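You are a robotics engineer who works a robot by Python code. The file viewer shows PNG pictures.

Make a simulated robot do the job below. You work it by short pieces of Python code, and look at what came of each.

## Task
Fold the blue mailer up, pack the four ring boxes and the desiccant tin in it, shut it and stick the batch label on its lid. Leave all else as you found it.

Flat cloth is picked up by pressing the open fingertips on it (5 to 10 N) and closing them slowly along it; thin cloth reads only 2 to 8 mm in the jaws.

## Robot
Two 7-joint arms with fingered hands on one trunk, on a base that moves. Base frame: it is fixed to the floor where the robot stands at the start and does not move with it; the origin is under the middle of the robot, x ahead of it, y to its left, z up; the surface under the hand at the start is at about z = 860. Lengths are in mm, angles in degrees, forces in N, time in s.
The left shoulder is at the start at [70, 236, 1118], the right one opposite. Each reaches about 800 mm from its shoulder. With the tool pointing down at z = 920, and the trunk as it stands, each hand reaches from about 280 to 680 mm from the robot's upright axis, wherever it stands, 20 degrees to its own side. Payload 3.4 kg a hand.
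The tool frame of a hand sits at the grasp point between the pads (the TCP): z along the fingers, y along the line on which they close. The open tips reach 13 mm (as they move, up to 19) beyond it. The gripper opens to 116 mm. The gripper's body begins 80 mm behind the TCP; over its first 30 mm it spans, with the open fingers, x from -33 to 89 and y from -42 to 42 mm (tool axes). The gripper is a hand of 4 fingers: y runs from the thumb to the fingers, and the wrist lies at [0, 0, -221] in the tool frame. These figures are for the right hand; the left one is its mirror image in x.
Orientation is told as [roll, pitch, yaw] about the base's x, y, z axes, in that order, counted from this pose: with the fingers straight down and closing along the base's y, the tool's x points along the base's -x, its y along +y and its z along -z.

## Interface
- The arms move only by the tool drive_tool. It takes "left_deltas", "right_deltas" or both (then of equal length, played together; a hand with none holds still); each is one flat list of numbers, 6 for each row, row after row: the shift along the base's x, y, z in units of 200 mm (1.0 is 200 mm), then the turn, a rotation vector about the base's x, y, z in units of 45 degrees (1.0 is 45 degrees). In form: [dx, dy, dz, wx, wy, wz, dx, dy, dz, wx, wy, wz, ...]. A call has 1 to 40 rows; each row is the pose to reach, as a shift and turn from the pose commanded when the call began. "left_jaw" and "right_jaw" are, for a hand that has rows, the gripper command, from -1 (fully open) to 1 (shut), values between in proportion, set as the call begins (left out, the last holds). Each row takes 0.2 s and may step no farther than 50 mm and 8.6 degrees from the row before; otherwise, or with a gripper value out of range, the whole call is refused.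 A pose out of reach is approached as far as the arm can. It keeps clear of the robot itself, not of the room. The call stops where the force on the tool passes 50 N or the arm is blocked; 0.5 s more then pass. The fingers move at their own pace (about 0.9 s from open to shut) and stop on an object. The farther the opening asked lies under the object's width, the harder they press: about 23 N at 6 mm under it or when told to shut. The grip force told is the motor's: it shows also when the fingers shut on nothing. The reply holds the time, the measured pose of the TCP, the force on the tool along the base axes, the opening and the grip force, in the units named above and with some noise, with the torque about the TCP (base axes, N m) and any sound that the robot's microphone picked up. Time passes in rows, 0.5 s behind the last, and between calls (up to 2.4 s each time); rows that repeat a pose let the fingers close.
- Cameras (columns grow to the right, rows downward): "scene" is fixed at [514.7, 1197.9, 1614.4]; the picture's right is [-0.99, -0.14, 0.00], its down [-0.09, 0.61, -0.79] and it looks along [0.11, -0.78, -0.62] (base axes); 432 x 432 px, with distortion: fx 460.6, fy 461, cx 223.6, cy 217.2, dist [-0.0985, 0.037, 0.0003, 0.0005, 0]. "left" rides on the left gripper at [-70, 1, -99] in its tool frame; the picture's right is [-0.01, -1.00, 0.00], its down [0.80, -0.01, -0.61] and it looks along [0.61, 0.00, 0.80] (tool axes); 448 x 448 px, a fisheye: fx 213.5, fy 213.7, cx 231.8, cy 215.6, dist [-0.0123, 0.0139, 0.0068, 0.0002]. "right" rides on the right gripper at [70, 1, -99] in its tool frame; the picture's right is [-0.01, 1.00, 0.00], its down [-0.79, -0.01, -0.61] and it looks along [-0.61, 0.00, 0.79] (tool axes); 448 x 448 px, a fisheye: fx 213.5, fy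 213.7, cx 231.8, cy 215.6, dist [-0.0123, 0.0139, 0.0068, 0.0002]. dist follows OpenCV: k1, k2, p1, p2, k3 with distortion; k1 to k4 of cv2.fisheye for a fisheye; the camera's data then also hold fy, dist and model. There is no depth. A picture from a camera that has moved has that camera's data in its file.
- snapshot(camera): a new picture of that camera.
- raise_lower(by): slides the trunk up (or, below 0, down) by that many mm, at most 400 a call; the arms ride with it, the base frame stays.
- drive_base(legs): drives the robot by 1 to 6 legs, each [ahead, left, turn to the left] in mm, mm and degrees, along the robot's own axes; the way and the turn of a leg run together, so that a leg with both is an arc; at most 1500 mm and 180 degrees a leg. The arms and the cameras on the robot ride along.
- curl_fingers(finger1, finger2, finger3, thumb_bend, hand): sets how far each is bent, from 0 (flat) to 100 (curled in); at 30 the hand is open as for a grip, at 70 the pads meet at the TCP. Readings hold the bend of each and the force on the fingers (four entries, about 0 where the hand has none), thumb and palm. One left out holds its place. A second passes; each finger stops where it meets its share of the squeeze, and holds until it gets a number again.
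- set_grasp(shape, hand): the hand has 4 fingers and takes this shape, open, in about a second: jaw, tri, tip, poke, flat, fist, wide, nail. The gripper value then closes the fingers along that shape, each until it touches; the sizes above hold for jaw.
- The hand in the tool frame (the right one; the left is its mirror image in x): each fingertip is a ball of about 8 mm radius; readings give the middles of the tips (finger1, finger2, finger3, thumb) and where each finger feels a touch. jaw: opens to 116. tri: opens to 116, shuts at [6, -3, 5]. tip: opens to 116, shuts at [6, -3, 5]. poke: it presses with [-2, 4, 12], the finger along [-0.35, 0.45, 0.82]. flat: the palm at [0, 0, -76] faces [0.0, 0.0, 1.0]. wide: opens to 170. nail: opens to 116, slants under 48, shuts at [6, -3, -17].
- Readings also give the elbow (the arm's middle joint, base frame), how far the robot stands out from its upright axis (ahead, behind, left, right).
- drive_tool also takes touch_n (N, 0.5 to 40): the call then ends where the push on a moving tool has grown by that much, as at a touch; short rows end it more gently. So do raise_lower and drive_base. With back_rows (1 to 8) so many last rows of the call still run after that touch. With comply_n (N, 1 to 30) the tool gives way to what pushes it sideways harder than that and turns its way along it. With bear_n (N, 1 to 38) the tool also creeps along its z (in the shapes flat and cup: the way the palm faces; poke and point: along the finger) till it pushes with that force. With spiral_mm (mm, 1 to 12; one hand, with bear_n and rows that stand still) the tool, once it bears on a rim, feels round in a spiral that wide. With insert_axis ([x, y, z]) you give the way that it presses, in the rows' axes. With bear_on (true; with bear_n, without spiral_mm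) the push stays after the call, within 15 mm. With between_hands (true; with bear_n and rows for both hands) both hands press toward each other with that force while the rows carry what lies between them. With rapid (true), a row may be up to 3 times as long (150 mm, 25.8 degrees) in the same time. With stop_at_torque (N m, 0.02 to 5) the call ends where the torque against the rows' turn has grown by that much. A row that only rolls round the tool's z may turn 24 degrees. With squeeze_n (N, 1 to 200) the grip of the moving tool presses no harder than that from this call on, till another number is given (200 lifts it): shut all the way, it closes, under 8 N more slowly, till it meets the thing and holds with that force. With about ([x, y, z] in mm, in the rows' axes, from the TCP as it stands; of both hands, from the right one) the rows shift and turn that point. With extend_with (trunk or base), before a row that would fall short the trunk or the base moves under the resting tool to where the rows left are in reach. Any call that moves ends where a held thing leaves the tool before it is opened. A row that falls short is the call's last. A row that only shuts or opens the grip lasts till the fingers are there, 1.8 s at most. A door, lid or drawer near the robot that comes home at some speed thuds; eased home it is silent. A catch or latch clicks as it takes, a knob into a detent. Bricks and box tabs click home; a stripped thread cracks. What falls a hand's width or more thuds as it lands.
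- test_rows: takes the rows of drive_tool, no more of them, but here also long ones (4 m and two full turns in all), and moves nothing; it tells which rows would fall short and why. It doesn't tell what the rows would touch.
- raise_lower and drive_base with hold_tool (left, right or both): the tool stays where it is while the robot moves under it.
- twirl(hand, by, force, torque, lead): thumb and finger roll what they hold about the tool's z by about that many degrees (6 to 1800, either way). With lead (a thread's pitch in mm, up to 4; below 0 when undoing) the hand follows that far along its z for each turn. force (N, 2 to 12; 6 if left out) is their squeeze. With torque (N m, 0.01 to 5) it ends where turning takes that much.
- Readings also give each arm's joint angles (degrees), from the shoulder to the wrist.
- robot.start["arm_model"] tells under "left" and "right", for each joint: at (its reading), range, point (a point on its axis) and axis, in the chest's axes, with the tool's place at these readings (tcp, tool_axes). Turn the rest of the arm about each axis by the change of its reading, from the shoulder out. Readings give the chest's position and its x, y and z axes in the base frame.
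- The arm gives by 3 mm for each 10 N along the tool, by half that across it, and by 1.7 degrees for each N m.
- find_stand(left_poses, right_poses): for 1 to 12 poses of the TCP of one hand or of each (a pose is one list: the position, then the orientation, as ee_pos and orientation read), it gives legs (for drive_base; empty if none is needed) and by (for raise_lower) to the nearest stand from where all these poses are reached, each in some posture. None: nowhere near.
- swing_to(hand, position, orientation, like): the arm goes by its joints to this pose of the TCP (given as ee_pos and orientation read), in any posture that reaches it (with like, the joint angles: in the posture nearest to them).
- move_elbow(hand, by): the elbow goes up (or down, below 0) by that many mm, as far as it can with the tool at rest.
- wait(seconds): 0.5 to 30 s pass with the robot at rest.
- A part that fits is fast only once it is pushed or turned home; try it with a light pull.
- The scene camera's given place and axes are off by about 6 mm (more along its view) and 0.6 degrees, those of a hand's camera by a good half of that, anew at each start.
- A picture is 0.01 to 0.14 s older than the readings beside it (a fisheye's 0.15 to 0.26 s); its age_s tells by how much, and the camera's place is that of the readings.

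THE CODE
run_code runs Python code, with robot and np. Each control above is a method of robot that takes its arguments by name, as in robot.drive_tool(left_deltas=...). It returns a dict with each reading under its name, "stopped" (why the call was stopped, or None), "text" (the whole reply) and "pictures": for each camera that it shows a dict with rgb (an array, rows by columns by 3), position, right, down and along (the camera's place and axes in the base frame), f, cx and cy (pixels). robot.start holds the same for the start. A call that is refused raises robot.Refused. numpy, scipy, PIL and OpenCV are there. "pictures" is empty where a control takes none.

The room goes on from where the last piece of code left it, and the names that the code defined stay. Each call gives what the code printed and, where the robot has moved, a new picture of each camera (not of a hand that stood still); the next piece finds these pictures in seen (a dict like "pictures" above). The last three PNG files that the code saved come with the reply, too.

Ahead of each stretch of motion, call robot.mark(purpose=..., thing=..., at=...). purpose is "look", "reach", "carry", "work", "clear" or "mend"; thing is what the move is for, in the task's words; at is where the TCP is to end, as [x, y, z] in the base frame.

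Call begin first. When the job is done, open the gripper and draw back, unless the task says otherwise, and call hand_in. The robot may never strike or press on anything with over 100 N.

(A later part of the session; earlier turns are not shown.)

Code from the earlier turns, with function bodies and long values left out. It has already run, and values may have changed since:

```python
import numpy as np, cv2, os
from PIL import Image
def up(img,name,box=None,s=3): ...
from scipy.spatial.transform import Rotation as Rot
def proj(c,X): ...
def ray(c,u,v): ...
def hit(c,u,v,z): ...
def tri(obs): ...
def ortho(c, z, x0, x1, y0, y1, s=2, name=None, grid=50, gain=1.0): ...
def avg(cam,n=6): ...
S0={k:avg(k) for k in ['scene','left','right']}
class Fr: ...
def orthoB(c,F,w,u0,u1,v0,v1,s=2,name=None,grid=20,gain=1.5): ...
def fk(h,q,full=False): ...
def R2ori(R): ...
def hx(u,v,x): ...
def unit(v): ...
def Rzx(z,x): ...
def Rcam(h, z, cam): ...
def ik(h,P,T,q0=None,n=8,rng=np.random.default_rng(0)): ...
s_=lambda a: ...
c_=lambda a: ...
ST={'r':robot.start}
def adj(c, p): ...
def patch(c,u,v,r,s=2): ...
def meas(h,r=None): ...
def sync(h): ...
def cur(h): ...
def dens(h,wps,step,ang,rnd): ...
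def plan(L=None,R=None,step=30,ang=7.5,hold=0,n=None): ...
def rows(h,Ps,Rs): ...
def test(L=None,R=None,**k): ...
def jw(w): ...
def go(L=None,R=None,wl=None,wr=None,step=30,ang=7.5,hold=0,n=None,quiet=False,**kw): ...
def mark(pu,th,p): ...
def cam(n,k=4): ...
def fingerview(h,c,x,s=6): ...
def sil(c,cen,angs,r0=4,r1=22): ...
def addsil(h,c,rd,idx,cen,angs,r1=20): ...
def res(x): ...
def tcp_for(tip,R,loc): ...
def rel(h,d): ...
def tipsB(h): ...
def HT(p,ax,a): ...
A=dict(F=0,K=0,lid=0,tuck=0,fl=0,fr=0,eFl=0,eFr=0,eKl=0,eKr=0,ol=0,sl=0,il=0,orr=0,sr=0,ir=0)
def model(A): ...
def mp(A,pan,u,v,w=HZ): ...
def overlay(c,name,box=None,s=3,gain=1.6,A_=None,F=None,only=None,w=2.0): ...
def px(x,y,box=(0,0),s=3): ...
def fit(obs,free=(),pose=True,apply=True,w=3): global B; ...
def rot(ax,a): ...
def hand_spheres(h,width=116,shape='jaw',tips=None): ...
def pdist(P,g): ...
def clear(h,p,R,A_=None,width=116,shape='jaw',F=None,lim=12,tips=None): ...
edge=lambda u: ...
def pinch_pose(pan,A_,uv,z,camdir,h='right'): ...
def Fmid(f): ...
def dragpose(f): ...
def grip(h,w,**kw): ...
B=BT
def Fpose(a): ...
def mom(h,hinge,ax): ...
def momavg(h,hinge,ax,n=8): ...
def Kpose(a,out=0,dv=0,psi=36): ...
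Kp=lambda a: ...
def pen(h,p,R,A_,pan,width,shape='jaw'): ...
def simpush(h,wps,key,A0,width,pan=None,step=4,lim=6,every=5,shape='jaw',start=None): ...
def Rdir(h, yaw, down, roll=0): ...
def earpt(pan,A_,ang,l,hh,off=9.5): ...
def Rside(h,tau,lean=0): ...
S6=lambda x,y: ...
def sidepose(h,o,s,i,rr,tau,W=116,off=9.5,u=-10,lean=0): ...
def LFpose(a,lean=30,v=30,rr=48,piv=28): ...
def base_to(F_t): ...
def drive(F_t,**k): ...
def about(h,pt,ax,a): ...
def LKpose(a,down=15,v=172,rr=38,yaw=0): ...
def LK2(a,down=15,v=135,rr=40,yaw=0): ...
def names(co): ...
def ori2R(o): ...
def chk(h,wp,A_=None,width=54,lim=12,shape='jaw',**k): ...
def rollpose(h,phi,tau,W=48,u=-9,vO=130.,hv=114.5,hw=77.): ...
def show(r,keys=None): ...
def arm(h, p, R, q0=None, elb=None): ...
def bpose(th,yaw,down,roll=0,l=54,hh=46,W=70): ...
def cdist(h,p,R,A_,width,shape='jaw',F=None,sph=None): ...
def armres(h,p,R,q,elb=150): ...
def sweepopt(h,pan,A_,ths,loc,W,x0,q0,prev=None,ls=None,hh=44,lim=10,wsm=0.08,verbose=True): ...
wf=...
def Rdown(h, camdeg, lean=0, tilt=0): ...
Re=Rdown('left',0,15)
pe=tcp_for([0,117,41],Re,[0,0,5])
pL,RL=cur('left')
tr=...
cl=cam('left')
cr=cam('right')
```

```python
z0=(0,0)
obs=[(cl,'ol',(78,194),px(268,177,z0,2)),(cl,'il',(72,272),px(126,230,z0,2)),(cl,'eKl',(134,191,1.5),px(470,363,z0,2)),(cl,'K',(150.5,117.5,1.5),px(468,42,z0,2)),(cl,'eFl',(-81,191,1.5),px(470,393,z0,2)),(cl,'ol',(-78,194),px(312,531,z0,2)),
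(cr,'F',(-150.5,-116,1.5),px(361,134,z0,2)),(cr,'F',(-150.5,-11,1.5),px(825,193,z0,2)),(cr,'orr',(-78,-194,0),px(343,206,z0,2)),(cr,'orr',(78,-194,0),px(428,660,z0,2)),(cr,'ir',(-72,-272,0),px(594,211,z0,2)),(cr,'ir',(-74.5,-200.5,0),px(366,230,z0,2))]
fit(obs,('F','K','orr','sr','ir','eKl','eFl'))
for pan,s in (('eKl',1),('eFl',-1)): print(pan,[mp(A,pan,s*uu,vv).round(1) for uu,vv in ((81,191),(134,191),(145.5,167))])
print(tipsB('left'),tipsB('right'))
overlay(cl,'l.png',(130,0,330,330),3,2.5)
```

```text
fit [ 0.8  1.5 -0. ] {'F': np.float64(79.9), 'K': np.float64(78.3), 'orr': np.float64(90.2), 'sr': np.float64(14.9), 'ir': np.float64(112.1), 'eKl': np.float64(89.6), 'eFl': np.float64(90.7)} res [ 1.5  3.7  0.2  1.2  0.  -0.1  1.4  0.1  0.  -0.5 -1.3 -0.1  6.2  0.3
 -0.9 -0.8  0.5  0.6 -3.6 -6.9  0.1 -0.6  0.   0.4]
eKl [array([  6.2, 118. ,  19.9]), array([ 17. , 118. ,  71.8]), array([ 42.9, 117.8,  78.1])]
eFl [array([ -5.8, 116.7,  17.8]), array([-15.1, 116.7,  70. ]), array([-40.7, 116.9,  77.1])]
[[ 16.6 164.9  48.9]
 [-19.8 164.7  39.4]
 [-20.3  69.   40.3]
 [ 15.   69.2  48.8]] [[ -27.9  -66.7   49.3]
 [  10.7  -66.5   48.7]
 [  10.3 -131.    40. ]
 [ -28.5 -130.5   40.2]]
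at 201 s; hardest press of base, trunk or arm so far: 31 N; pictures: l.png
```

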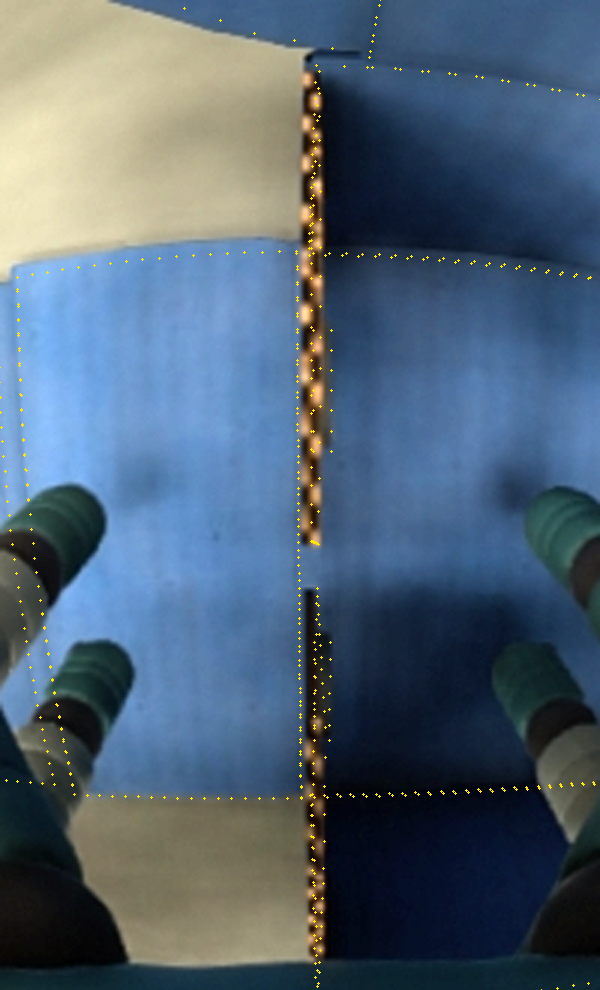

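```python
pL,RL=cur('left'); pm=B.b(ST['r']['right_ee_pos']); RR=cur('right')[1]
pe=pL+[3.5,117.3-pL[1],-4]
mark('work','mailer front and back walls, by the left ears',pe+[0,0,-21])
r=go(L=[(pe,RL)],R=[(pm+[0,-0.5,3.0],RR)],n=1)
r=grip('left',0,squeeze_n=12); show(r)
r=go(L=[(pe+[0,0,-22],RL)],step=4.5)
cs=cam('scene');cl=cam('left');cr=cam('right')
A.update(F=89,K=89)
overlay(cl,'l.png',None,2,2.2); overlay(cr,'r.png',None,2,2); overlay(cs,'s.png',(260,40,400,200),5); print(tipsB('left'))
```

```text
off right 9.0 0.1
t 202.8 stopped: None
L box [  0.7 117.2  45.5] z [ 0.26 -0.   -0.97] x [-0.97  0.   -0.26] F [ 0.5 -0.7 -0.8] T [-0.    0.03 -0.01] w 79.6 g 0.1 ff [0.0, 0.0, 0.1, 0.0, 0.1, 0.0] q [85, 49, -79, 120, -103, 92, -23] elb [-200.  386.  218.]
R box [ -9.2 -98.7  47.1] z [-0.01  0.14 -0.99] x [-1.    0.    0.01] F [ 0.2  0.5 13. ] T [ 0.25  0.   -0.01] w 47.8 g 0.0 ff [5.5, 5.3, 1.3, 0.1, 1.4, 0.0] q [79, 34, -70, 106, 87, -97, -17] elb [-123. -404.  190.]
  >> right_touch: [[18.6, 27.5, 8.6], [-19.8, 27.9, 8.3], [-18.8, -25.2, 5.4], [17.5, -25.6, 6.1]]
t 206.5 stopped: None
L box [  1.5 116.5  42.2] z [ 0.26 -0.   -0.97] x [-0.97  0.   -0.26] F [0.6 0.6 1.6] T [ 0.01 -0.06  0.01] w 0.0 g 12.5 ff [11.0, 9.7, 9.6, 0.1, 11.0, 0.1] q [85, 50, -79, 120, -104, 92, -23] elb [-200.  386.  218.]
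R box [ -8.9 -98.5  46.9] z [-0.01  0.14 -0.99] x [-1.   -0.    0.01] F [-0.9  0.1 12.4] T [ 0.33 -0.03  0.06] w 47.4 g 0.1 ff [4.6, 5.7, 1.3, 0.1, 1.5, 0.0] q [79, 34, -70, 106, 87, -97, -17] elb [-123. -404.  190.]
  >> left_touch: [[-17.3, 4.3, 3.8], [18.0, 1.1, 4.2], [19.1, -1.6, 3.8], [-18.1, 1.7, 4.3]]
  >> right_touch: [[19.3, 27.9, 9.1], [-19.2, 28.8, 8.7], [-18.9, -26.0, 7.2], [18.6, -25.4, 6.3]]
  off left 2.9 0.7
t 208.2 stopped: None
L box [ -1.6 116.   33.3] z [ 0.27  0.   -0.96] x [-0.96 -0.   -0.27] F [-9.   0.3 28.4] T [0.04 0.06 0.04] w 0.3 g 11.9 ff [14.9, 14.6, 14.4, 0.0, 14.7, 0.1] q [84, 50, -80, 120, -106, 90, -23] elb [-199.  385.  211.]
R box [-10.  -99.8  47.1] z [-0.01  0.14 -0.99] x [-1.    0.    0.01] F [4.3 0.1 8.9] T [ 0.25 -0.06 -0.1 ] w 48.8 g 0.1 ff [3.9, 5.0, 1.1, 0.1, 1.0, 0.0] q [78, 34, -71, 106, 87, -97, -17] elb [-123. -403.  194.]
  >> left_touch: [[-18.6, 4.2, 4.6], [19.0, 1.0, 2.7], [19.7, -1.4, 3.3], [-18.5, 0.9, 4.4]]
  >> right_touch: [[18.1, 27.7, 9.8], [-19.2, 27.8, 7.4], [-19.2, -24.7, 5.1], [19.5, -25.2, 4.7]]
[[ 18.  126.2  34.6]
 [-19.8 122.   25.6]
 [-19.3 109.2  24.9]
 [ 16.3 111.9  34.8]]
at 208 s; hardest press of base, trunk or arm so far: 31 N; pictures: scene, left, l.png, r.png, s.png
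```

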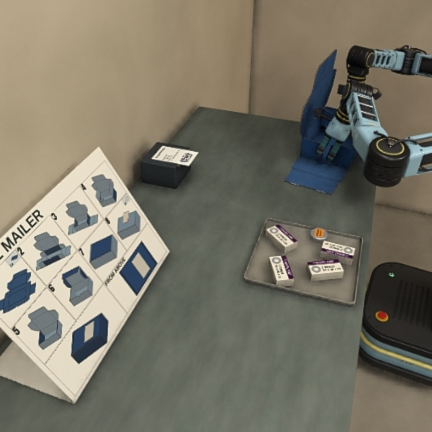

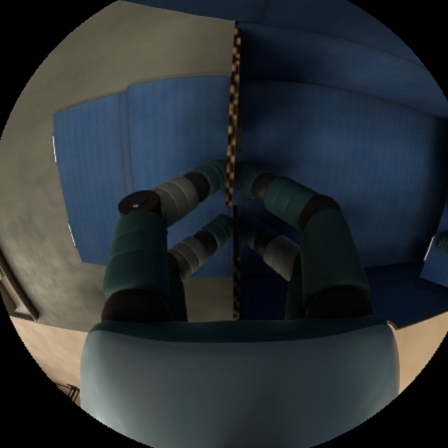

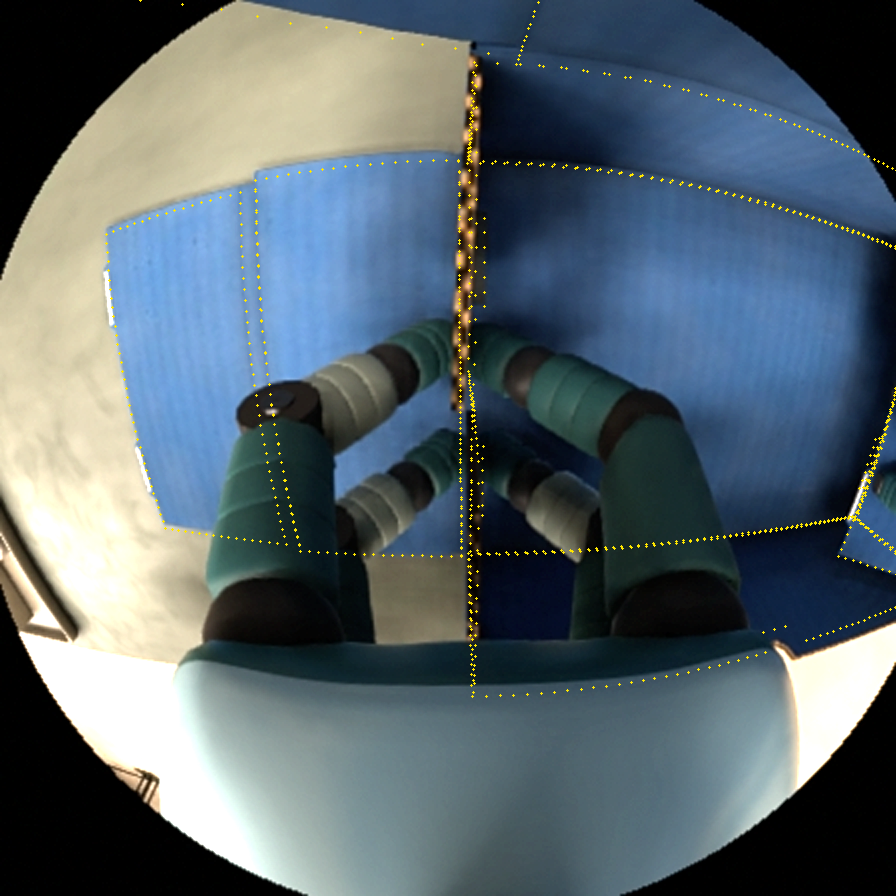

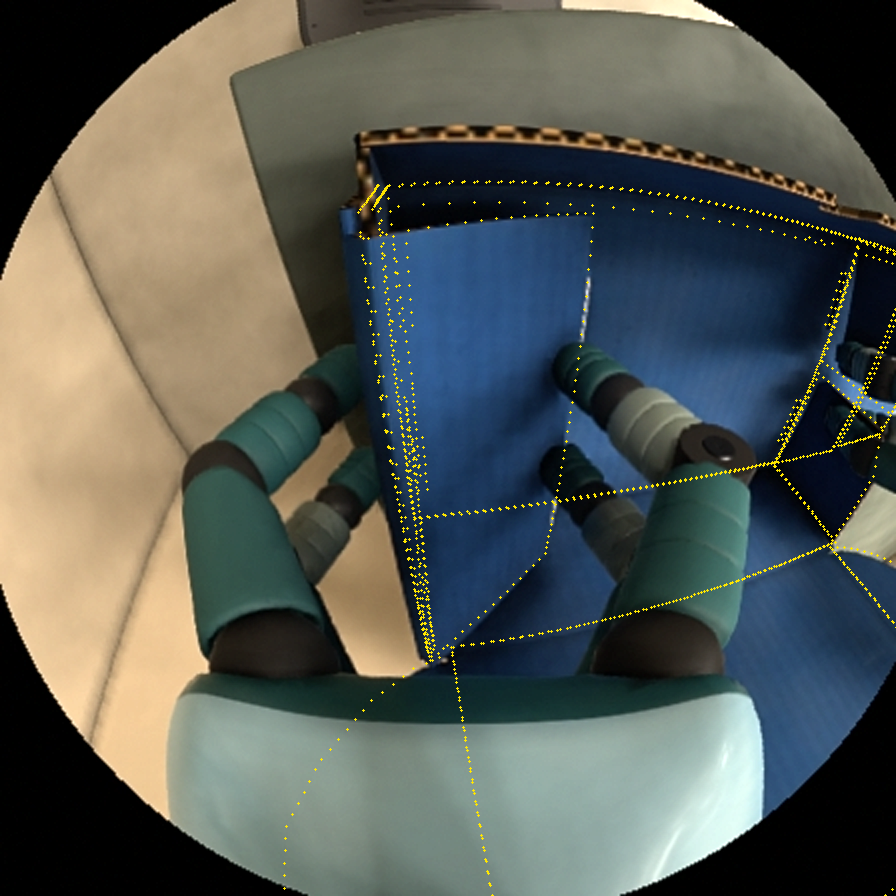

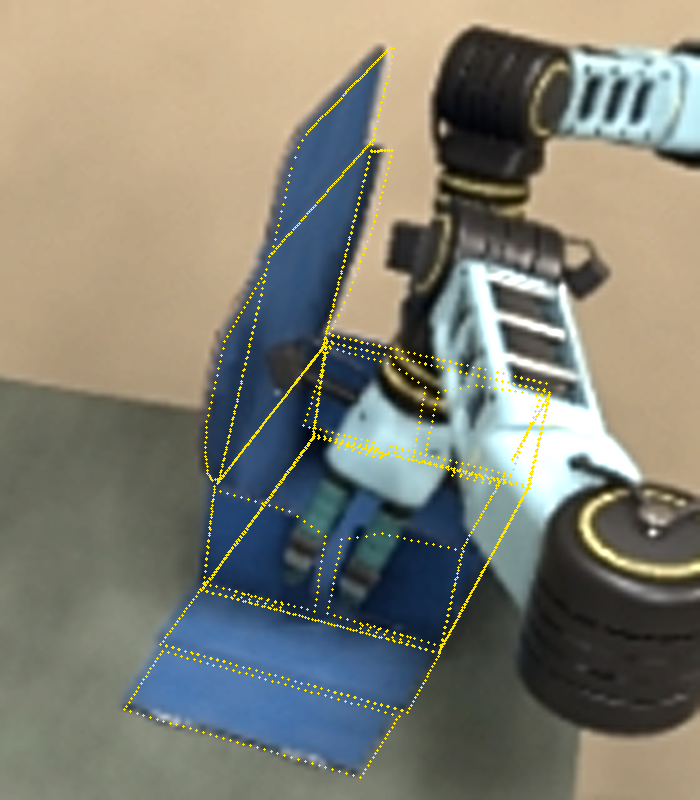

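```python
sync('right'); sync('left')
r=go(R=[(rel('right',[0,0,7.5]),None)],n=2,hold=1)
sync('left')
cs=cam('scene');cl=cam('left');cr=cam('right')
overlay(cl,'l.png',None,2,2.2); overlay(cr,'r.png',None,2,2);  print(tipsB('left'),tipsB('right'))
```

```text
off right 3.2 0.4
t 210.3 stopped: None
L box [  1.7 116.7  28.3] z [ 0.27 -0.   -0.96] x [-0.96  0.   -0.27] F [-4.   1.4 16.4] T [ 0.05 -0.21  0.01] w 0.3 g 11.1 ff [15.4, 10.3, 10.1, 0.0, 15.2, 0.0] q [83, 50, -80, 121, -106, 90, -23] elb [-200.  385.  213.]
R box [ -8.  -98.9  50.8] z [-0.01  0.13 -0.99] x [-1.   -0.    0.01] F [-0.7 -1.7  0.2] T [ 0.02 -0.02  0.02] w 48.5 g 0.1 ff [0.4, 0.5, 1.4, 0.1, 1.1, 0.0] q [79, 33, -71, 105, 87, -98, -17] elb [-119. -401.  193.]
  >> left_touch: [[-17.8, 4.9, 3.7], [18.7, 1.3, 3.5], [18.5, -1.7, 3.3], [-17.8, 1.0, 3.7]]
  >> right_touch: [[19.1, 26.5, 10.2], [-19.1, 27.0, 9.9], [-19.1, -26.0, 5.1], [19.7, -24.9, 5.0]]
[[ 21.4 126.8  29.7]
 [-16.4 122.7  20.6]
 [-15.9 109.9  19.9]
 [ 19.8 112.   30.2]] [[ -27.4  -66.5   50.6]
 [  11.2  -66.2   50. ]
 [  11.1 -131.    41.3]
 [ -27.1 -130.    43. ]]
at 210 s; hardest press of base, trunk or arm so far: 31 N; pictures: scene, right, left, l.png, r.png
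```

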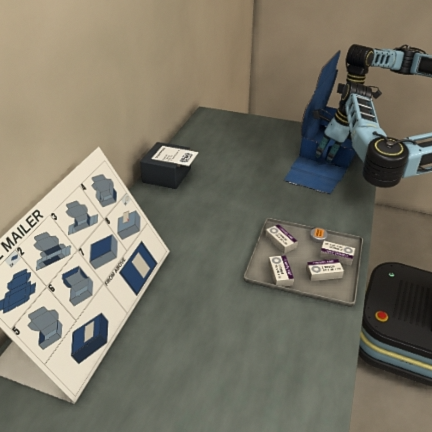

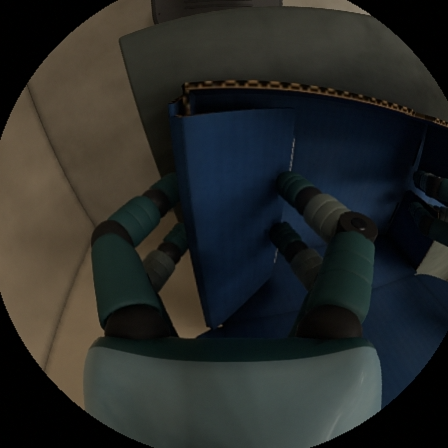

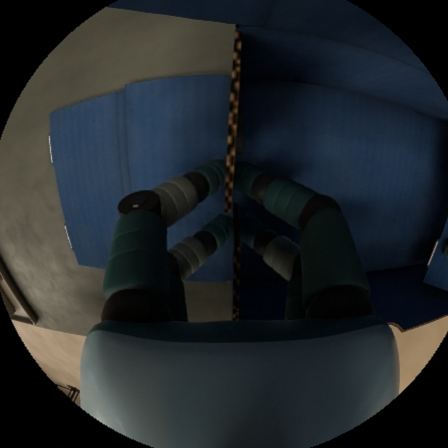

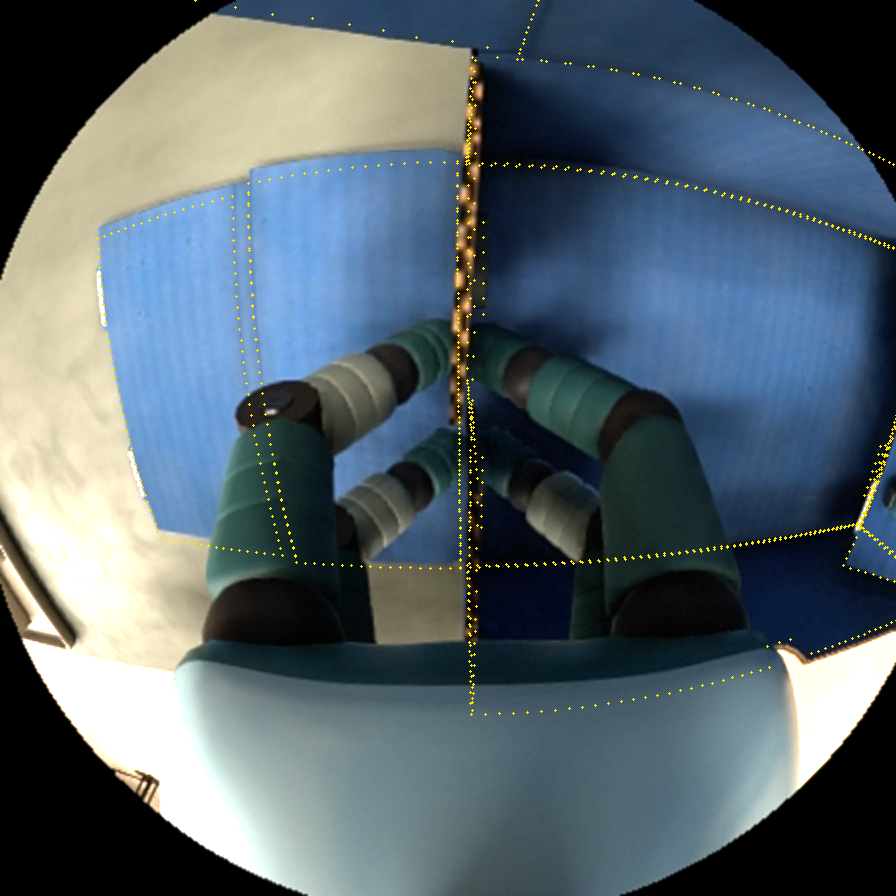

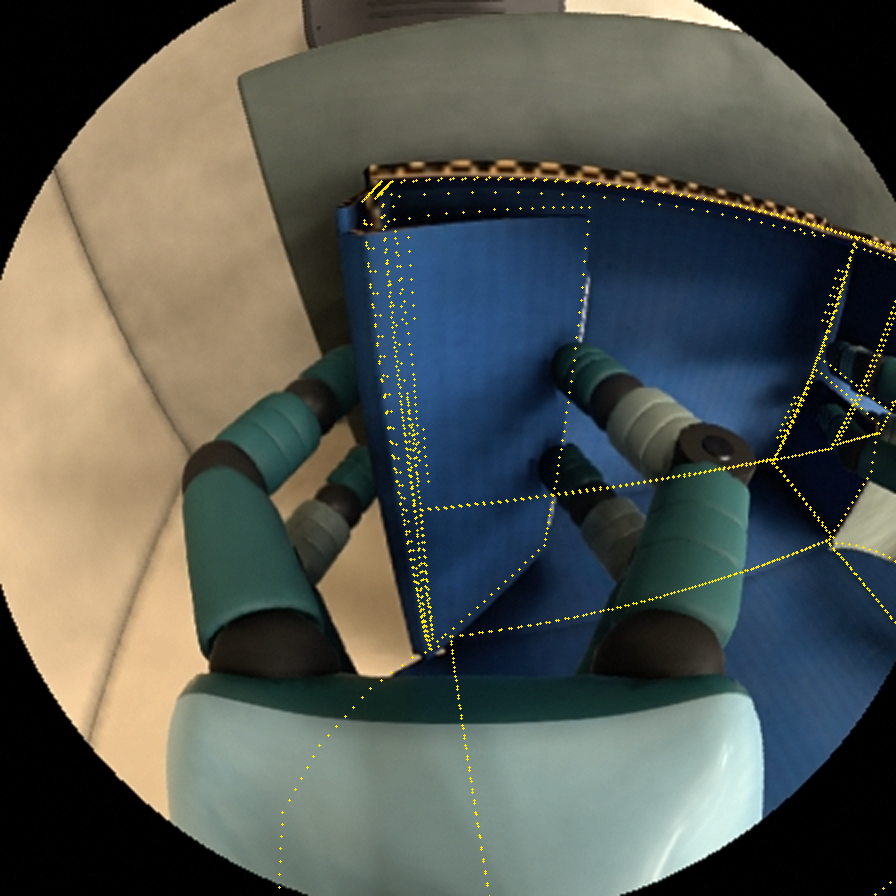

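```python
pL,RL=cur('left'); print(pL)
r=go(L=[(pL+[1,0,-7],rot([0,-1,0],1.5)@RL)],n=3,hold=1)
cs=cam('scene');cl=cam('left');cr=cam('right')
overlay(cl,'l.png',None,2,2.2); overlay(cr,'r.png',(120,30,448,350),3,2.2);  print(tipsB('left'),tipsB('right'))
```

```text
[  3.02426121 116.48282704  23.40620657]
t 211.4 stopped: None
L box [  2.6 115.4  25.3] z [ 0.3   0.01 -0.95] x [-0.95 -0.   -0.3 ] F [-3.   1.3 23.5] T [ 0.1  -0.31  0.02] w 0.7 g 12.4 ff [17.0, 10.5, 10.1, 0.1, 16.9, 0.0] q [82, 50, -81, 122, -109, 89, -22] elb [-200.  387.  209.]
R box [ -8.2 -99.2  50.7] z [-0.01  0.13 -0.99] x [-1.   -0.    0.01] F [ 0.5 -2.   1. ] T [ 0.   -0.01  0.01] w 47.8 g 0.1 ff [0.5, 0.6, 1.8, 0.0, 1.3, 0.0] q [79, 33, -71, 105, 87, -98, -17] elb [-119. -401.  193.]
  >> left_touch: [[-18.1, 5.0, 4.1], [19.1, 1.3, 2.8], [17.9, -2.1, 2.5], [-17.7, 1.7, 2.4]]
  >> right_touch: [[18.5, 26.9, 10.5], [-19.3, 26.7, 9.7], [-18.7, -27.1, 4.9], [18.5, -25.5, 5.0]]
[[ 22.  126.2  26.9]
 [-15.4 121.4  17.1]
 [-14.8 108.6  16.3]
 [ 20.7 112.3  27.6]] [[ -27.6  -66.8   50.5]
 [  11.   -66.5   49.9]
 [  11.5 -130.8   41.3]
 [ -25.9 -130.7   42. ]]
at 211 s; hardest press of base, trunk or arm so far: 31 N; pictures: scene, left, l.png, r.png
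```

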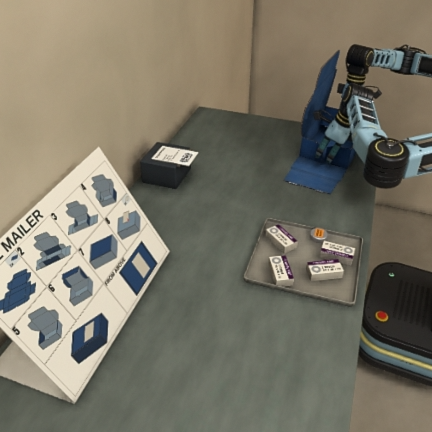

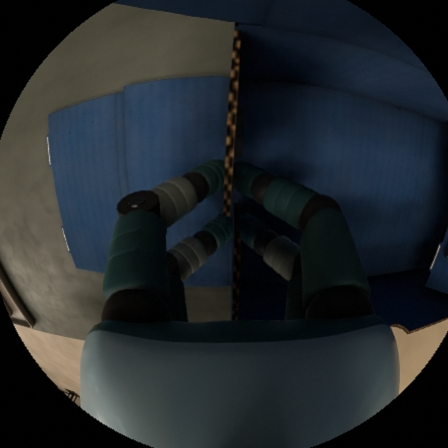

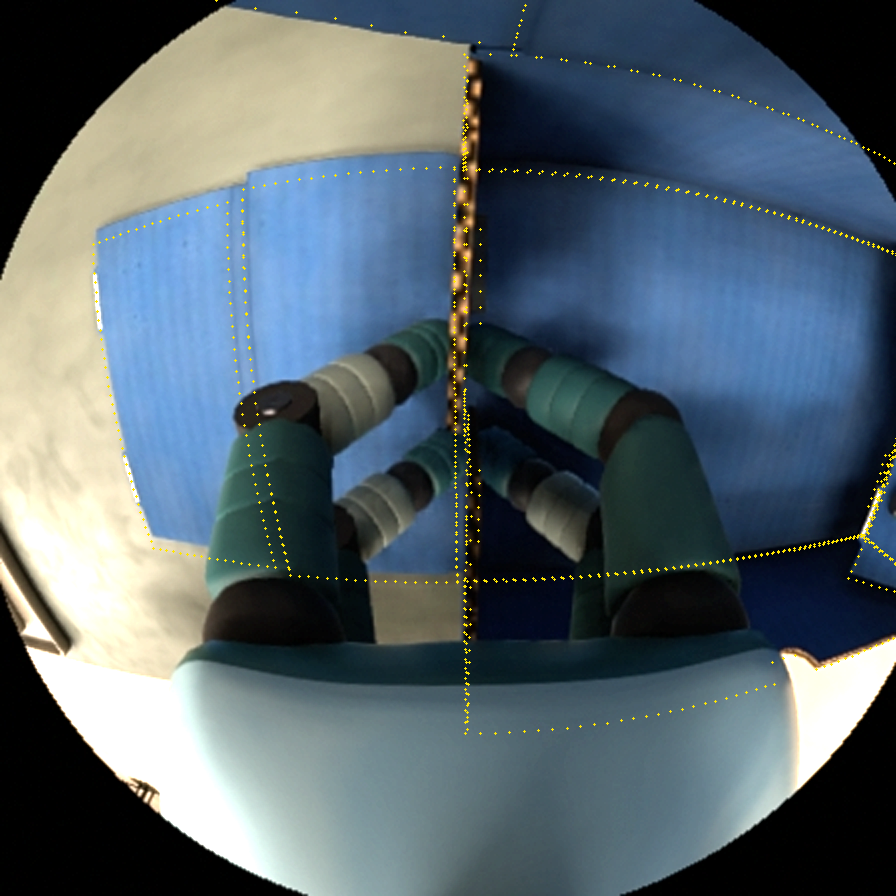

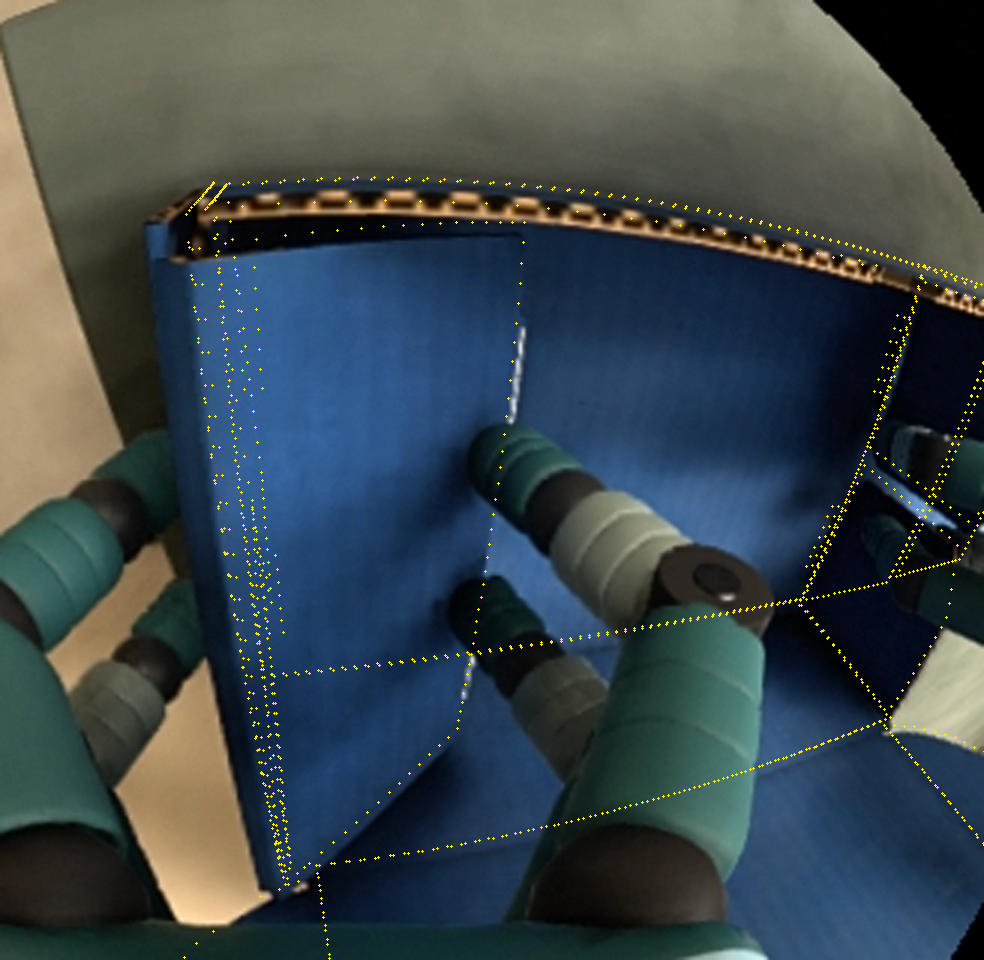

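```python
b1=(120,30)
obs=[(cl,'ol',(78,194),px(247,173,z0,2)),(cl,'il',(72,272),px(97,230,z0,2)),(cl,'K',(150.5,117.5,1.5),px(474,52,z0,2)),(cl,'il',(-72,272),px(153,541,z0,2)),
(cr,'F',(-150.5,-116,1.5),px(200,208,b1,3)),(cr,'F',(-150.5,-11,1.5),px(875,270,b1,3)),(cr,'orr',(-78,-194,0),px(147,224,b1,3)),(cr,'orr',(78,-194,0),px(260,888,b1,3)),(cr,'ir',(-72,-272,0),px(526,236,b1,3)),(cr,'ir',(-74.5,-200.5,0),px(188,262,b1,3)),(cr,'K',(150.5,117.5,3),px(888,733,b1,3))]
fit(obs,('F','K','orr','sr','ir'))
print(tipsB('right'),cur('right')[0])
Rv=Rside('right',0)
mark('work','mailer right inner wall',[-9,-117,25])
r=go(R=[(np.array([-9,-106,39]),Rside('right',3))],wr=33,n=2)
cr=cam('right'); cr=cam('right'); overlay(cr,'r.png',(120,30,448,350),3,2.2,only=[]); print(tipsB('right'))
```

```text
fit [ 2.5 -1.6 -0.6] {'F': np.float64(88.3), 'K': np.float64(91.9), 'orr': np.float64(88.6), 'sr': np.float64(26.2), 'ir': np.float64(102.0)} res [ 0.5  1.5 -1.3  0.5  2.7 -0.3 -1.3 -0.3  4.2 -0.  -5.4 -0.2  0.3  1.6
 -0.5 -4.6  0.1 -1.  -0.   0.2  0.2 -5.4]
[[ -29.5  -65.6   50.5]
 [   9.1  -64.8   49.9]
 [  10.4 -129.2   41.3]
 [ -27.1 -129.4   42. ]] [ -9.43429652 -97.2049566   50.70801273]
t 212.4 stopped: None
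L box [ -1.4 117.7  23.9] z [ 0.3   0.01 -0.95] x [-0.95 -0.01 -0.3 ] F [-1.5  1.2 23.6] T [ 0.04 -0.25  0.02] w 0.7 g 12.0 ff [16.7, 10.5, 10.2, 0.1, 16.6, 0.0] q [82, 50, -81, 122, -109, 89, -22] elb [-207.  386.  209.]
R box [  -9.1 -107.    40. ] z [ 0.    0.06 -1.  ] x [-1. -0. -0.] F [-1.3 -3.   1.7] T [-0.03 -0.   -0.06] w 31.9 g 8.6 ff [1.7, 1.5, 3.8, 0.0, 2.5, 0.1] q [80, 32, -73, 106, 85, -100, -16] elb [-120. -401.  193.]
  >> left_touch: [[-17.9, 4.9, 4.1], [19.1, 1.8, 2.9], [18.4, -2.7, 3.3], [-18.2, 2.5, 3.3]]
  >> right_touch: [[18.5, 14.9, 6.8], [-18.5, 14.0, 6.3], [-18.9, -15.0, 4.1], [18.2, -15.7, 3.9]]
[[ -28.3  -87.1   38.5]
 [   9.9  -87.8   37.5]
 [   9.6 -128.7   36.7]
 [ -27.2 -127.8   35. ]]
at 213 s; hardest press of base, trunk or arm so far: 31 N; pictures: scene, right, r.png
```

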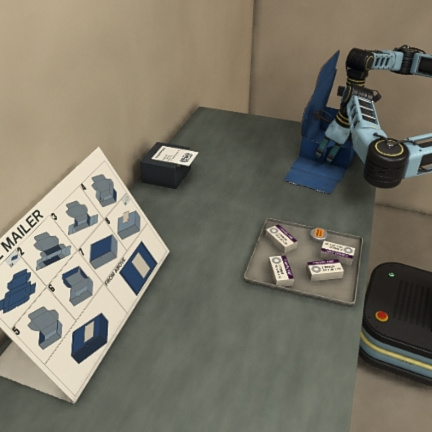

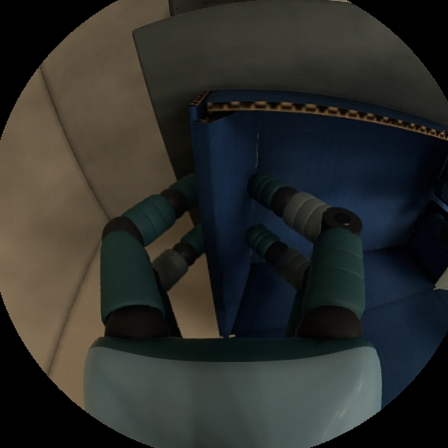

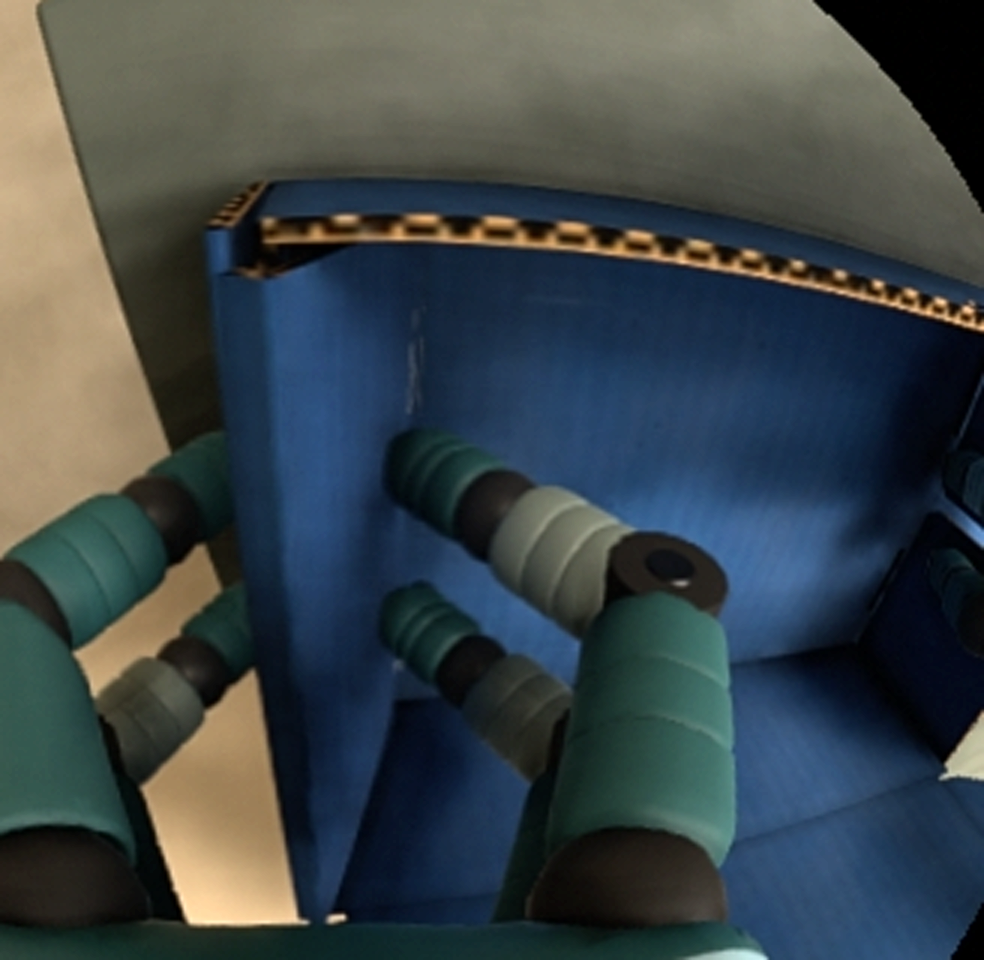

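```python
r=go(R=[(np.array([-9,-112.5,31]),Rside('right',0))],wr=18,n=1)
r=go(R=[(np.array([-9,-116.5,26]),Rside('right',0))],wr=0,n=1,hold=2)
cr=cam('right'); cr=cam('right'); cl=cam('left'); overlay(cr,'r.png',(120,30,448,350),3,2.5,only=[]); print(tipsB('right')); print(r['text'][-900:])
```

```text
off right 3.0 0.5
t 214.7 stopped: None
L box [ -0.7 116.6  24.1] z [ 0.3   0.01 -0.95] x [-0.95 -0.01 -0.3 ] F [-0.8 -0.5 22.1] T [ 0.08 -0.27  0.04] w 0.7 g 12.2 ff [16.8, 10.4, 10.1, 0.1, 16.6, 0.0] q [82, 50, -81, 122, -109, 89, -22] elb [-207.  386.  209.]
R box [  -8.8 -116.3   32.3] z [ 0.    0.01 -1.  ] x [-1.  0. -0.] F [-1.4 -6.2  6.3] T [-0.09 -0.05  0.01] w 21.1 g 19.9 ff [13.1, 13.9, 17.0, 0.0, 15.1, 0.0] q [80, 32, -74, 105, 84, -102, -16] elb [-118. -393.  199.]
  >> left_touch: [[-17.3, 5.2, 4.3], [19.0, 1.0, 2.7], [17.8, -1.8, 3.1], [-18.0, 2.4, 3.0]]
  >> right_touch: [[19.4, 3.2, 0.1], [-18.2, 3.4, 0.2], [-19.2, -6.5, 0.9], [17.4, -5.8, 0.4]]
t 215.4 stopped: None
L box [ -1.4 117.1  23.7] z [ 0.3   0.01 -0.95] x [-0.95 -0.01 -0.3 ] F [ 1.1  1.1 22.3] T [ 0.06 -0.26  0.03] w 0.7 g 11.7 ff [16.7, 10.4, 10.2, 0.0, 16.7, 0.1] q [82, 50, -81, 121, -109, 89, -22] elb [-207.  386.  209.]
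R box [  -8.9 -116.5   32.1] z [ 0.01 -0.01 -1.  ] x [-1.    0.   -0.01] F [ 2.3 -3.  15.4] T [-0.01 -0.08  0.01] w 20.0 g 22.9 ff [15.2, 16.1, 17.9, 0.0, 16.8, 0.0] q [80, 31, -75, 105, 84, -102, -15] elb [-119. -392.  197.]
  >> left_touch: [[-17.9, 5.2, 3.9], [18.7, 1.3, 3.5], [18.3, -2.0, 3.1], [-18.3, 2.5, 3.1]]
  >> right_touch: [[18.7, 2.4, 1.0], [-18.7, 3.2, 1.1], [-19.3, -5.5, 1.0], [18.2, -5.5, 0.4]]
[[ -27.9 -108.6   30.8]
 [  10.6 -108.8   30.7]
 [  10.  -127.2   31.1]
 [ -26.6 -127.6   30.7]]
, 15.4]
right_mean force: [0.04, -4.27, 15.67]
right_torque: [-0.04, -0.07, 0.01]
right_width: 20.0
right_grasp_force: 22.9
right_shape: jaw
right_bend: [71.0, 71.0, 69.0, 64.0]
right_finger forces: [15.2, 16.1, 17.9, 0.0, 16.8, 0.0]
right_fingertips: [[19.0, 7.9, 1.1], [-19.5, 7.7, 1.4], [-18.9, -10.7, 1.2], [17.7, -11.1, 1.4]]
right_touch: [[18.7, 2.4, 1.0], [-18.7, 3.2, 1.1], [-19.3, -5.5, 1.0], [18.2, -5.5, 0.4]]
right_joint angles: [79.9, 31.4, -74.7, 104.8, 83.7, -102.3, -15.3]
right_elbow: [77.1, -493.3, 1056.7]
right joints allow a turn about the tool's z of: [190.0, -150.0]
trunk travel left (down, up): [-595.0, 345.0]
robot x, y, heading: [-120.8, -63.6, -16.8]
stands out: [513.0, 263.0, 491.0, 422.0]
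chest position: [-122.4, -64.9, 1089.4]
chest axes: [[0.9577, -0.2876, 0.0012], [0.2876, 0.9577, 0.0008], [-0.0014, -0.0004, 1.0]]
hardest press of base, trunk or arm so far: 31 N
at 215 s; hardest press of base, trunk or arm so far: 31 N; pictures: scene, right, r.png
```

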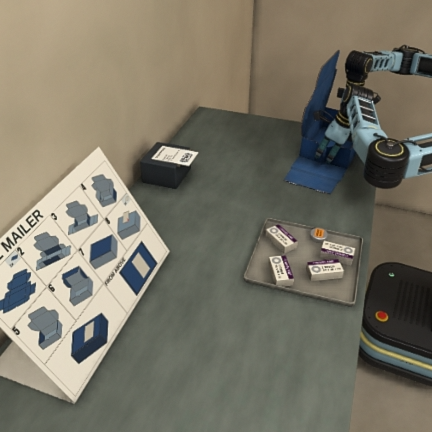

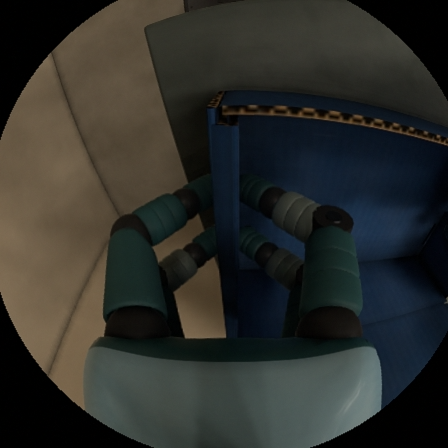

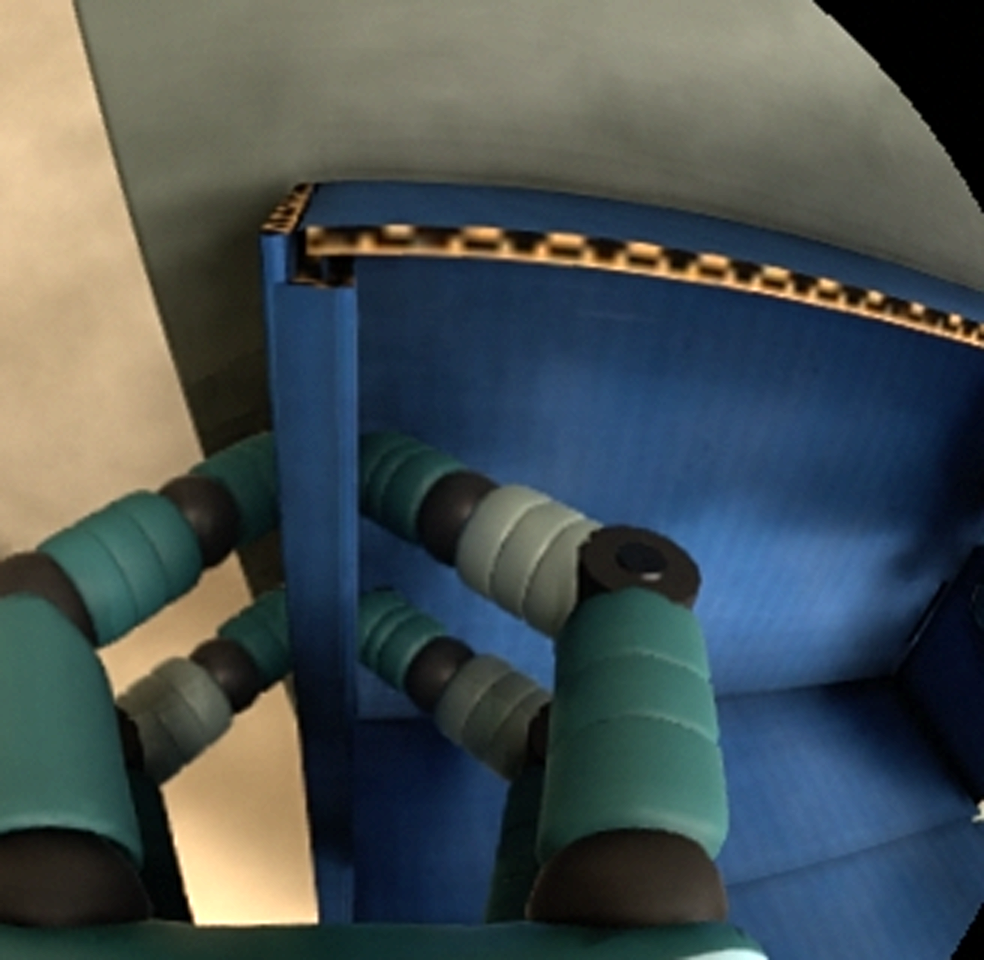

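```python
pR,RR=cur('right'); print(pR)
r=go(R=[(pR+[0,-0.5,-9],RR)],n=4,hold=1)
print([l for l in r['text'].split('\n') if not l.startswith(('left_','right_'))])
cr=cam('right'); cl=cam('left'); cs=cam('scene'); overlay(cr,'r.png',(180,70,300,200),7,3,only=[]); overlay(cl,'l.png',(330,60,448,330),4,4,only=[]); print(tipsB('right'))
```

```text
[  -9.07587978 -116.37039796   26.44578634]
  off right 4.1 0.4
t 216.5 stopped: None
L box [ -1.6 117.   23.7] z [ 0.3   0.   -0.95] x [-0.95 -0.01 -0.3 ] F [ 2.4 -0.7 22.5] T [ 0.09 -0.25 -0.02] w 0.7 g 11.8 ff [16.4, 10.3, 10.0, 0.0, 16.6, 0.0] q [82, 50, -81, 121, -109, 89, -22] elb [-207.  386.  209.]
R box [ -10.2 -115.4   31.3] z [ 0.01 -0.01 -1.  ] x [-1.    0.   -0.01] F [ 3.2 -3.7 35.6] T [-0.1  -0.08 -0.05] w 20.6 g 22.5 ff [19.0, 19.5, 22.9, 0.0, 19.7, 0.0] q [80, 31, -75, 105, 83, -102, -15] elb [-115. -391.  194.]
  >> left_touch: [[-18.0, 5.4, 4.4], [18.9, 1.3, 2.7], [18.0, -1.5, 2.9], [-18.0, 2.0, 2.8]]
  >> right_touch: [[18.7, 3.5, -0.2], [-18.8, 2.8, -0.1], [-19.7, -5.2, 0.8], [18.2, -5.9, 0.9]]
['clock: 216.5', "right joints allow a turn about the tool's z of: [190.0, -150.0]", 'trunk travel left (down, up): [-595.0, 345.0]', 'robot x, y, heading: [-120.9, -63.7, -16.8]', 'stands out: [513.0, 263.0, 491.0, 421.0]', 'chest position: [-123.1, -64.6, 1089.4]', 'chest axes: [[0.9577, -0.2879, 0.0023], [0.2879, 0.9577, 0.0006], [-0.0024, 0.0001, 1.0]]', 'hardest press of base, trunk or arm so far: 31 N']
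[[ -29.3 -107.6   30.9]
 [   8.3 -107.7   31.4]
 [   8.7 -126.1   30.4]
 [ -27.9 -126.4   29.8]]
at 217 s; hardest press of base, trunk or arm so far: 31 N; pictures: scene, r.png, l.png
```

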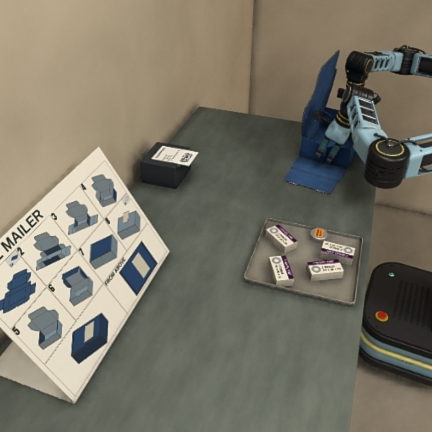

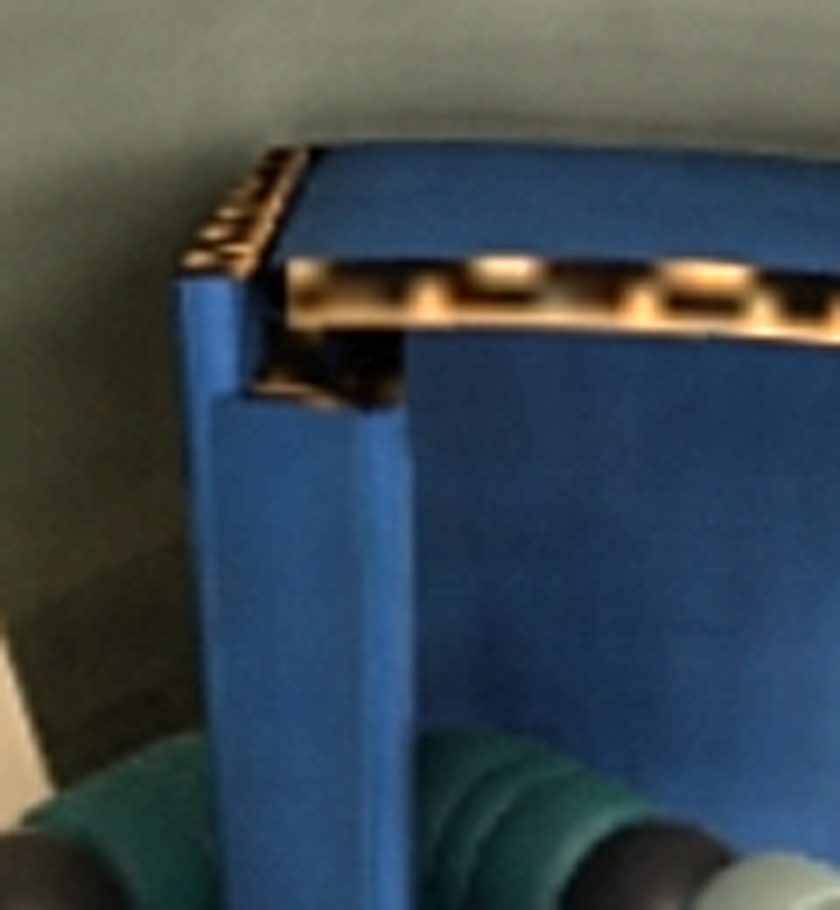

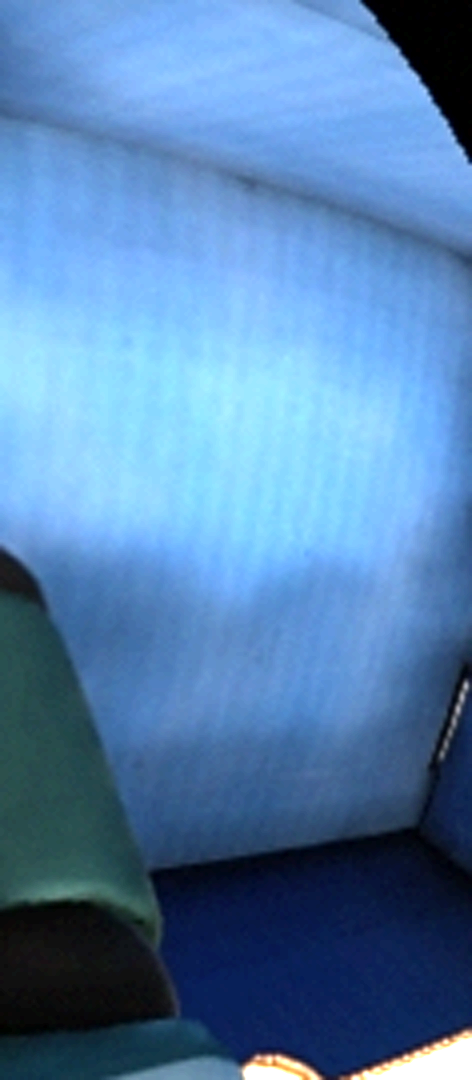

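```python
cl=cam('left',10); cs=cam('scene',10)
A.update(sr=90,ir=90,orr=90,F=90,K=90)
a1=overlay(cl,None,(408,205,448,295),10,5,only=[]); a2=overlay(cl,None,(408,205,448,295),10,5,only=['ir','slotr-1','base'])
Image.fromarray(np.concatenate([a1,a2],1)).save('l.png')
overlay(cs,'s.png',(310,85,385,150),12,2.2,only=[])
up(S0['scene']['rgb'],'card.png',(0,160,175,400),5)
```

```text
at 217 s; hardest press of base, trunk or arm so far: 31 N; pictures: l.png, s.png, card.png
```

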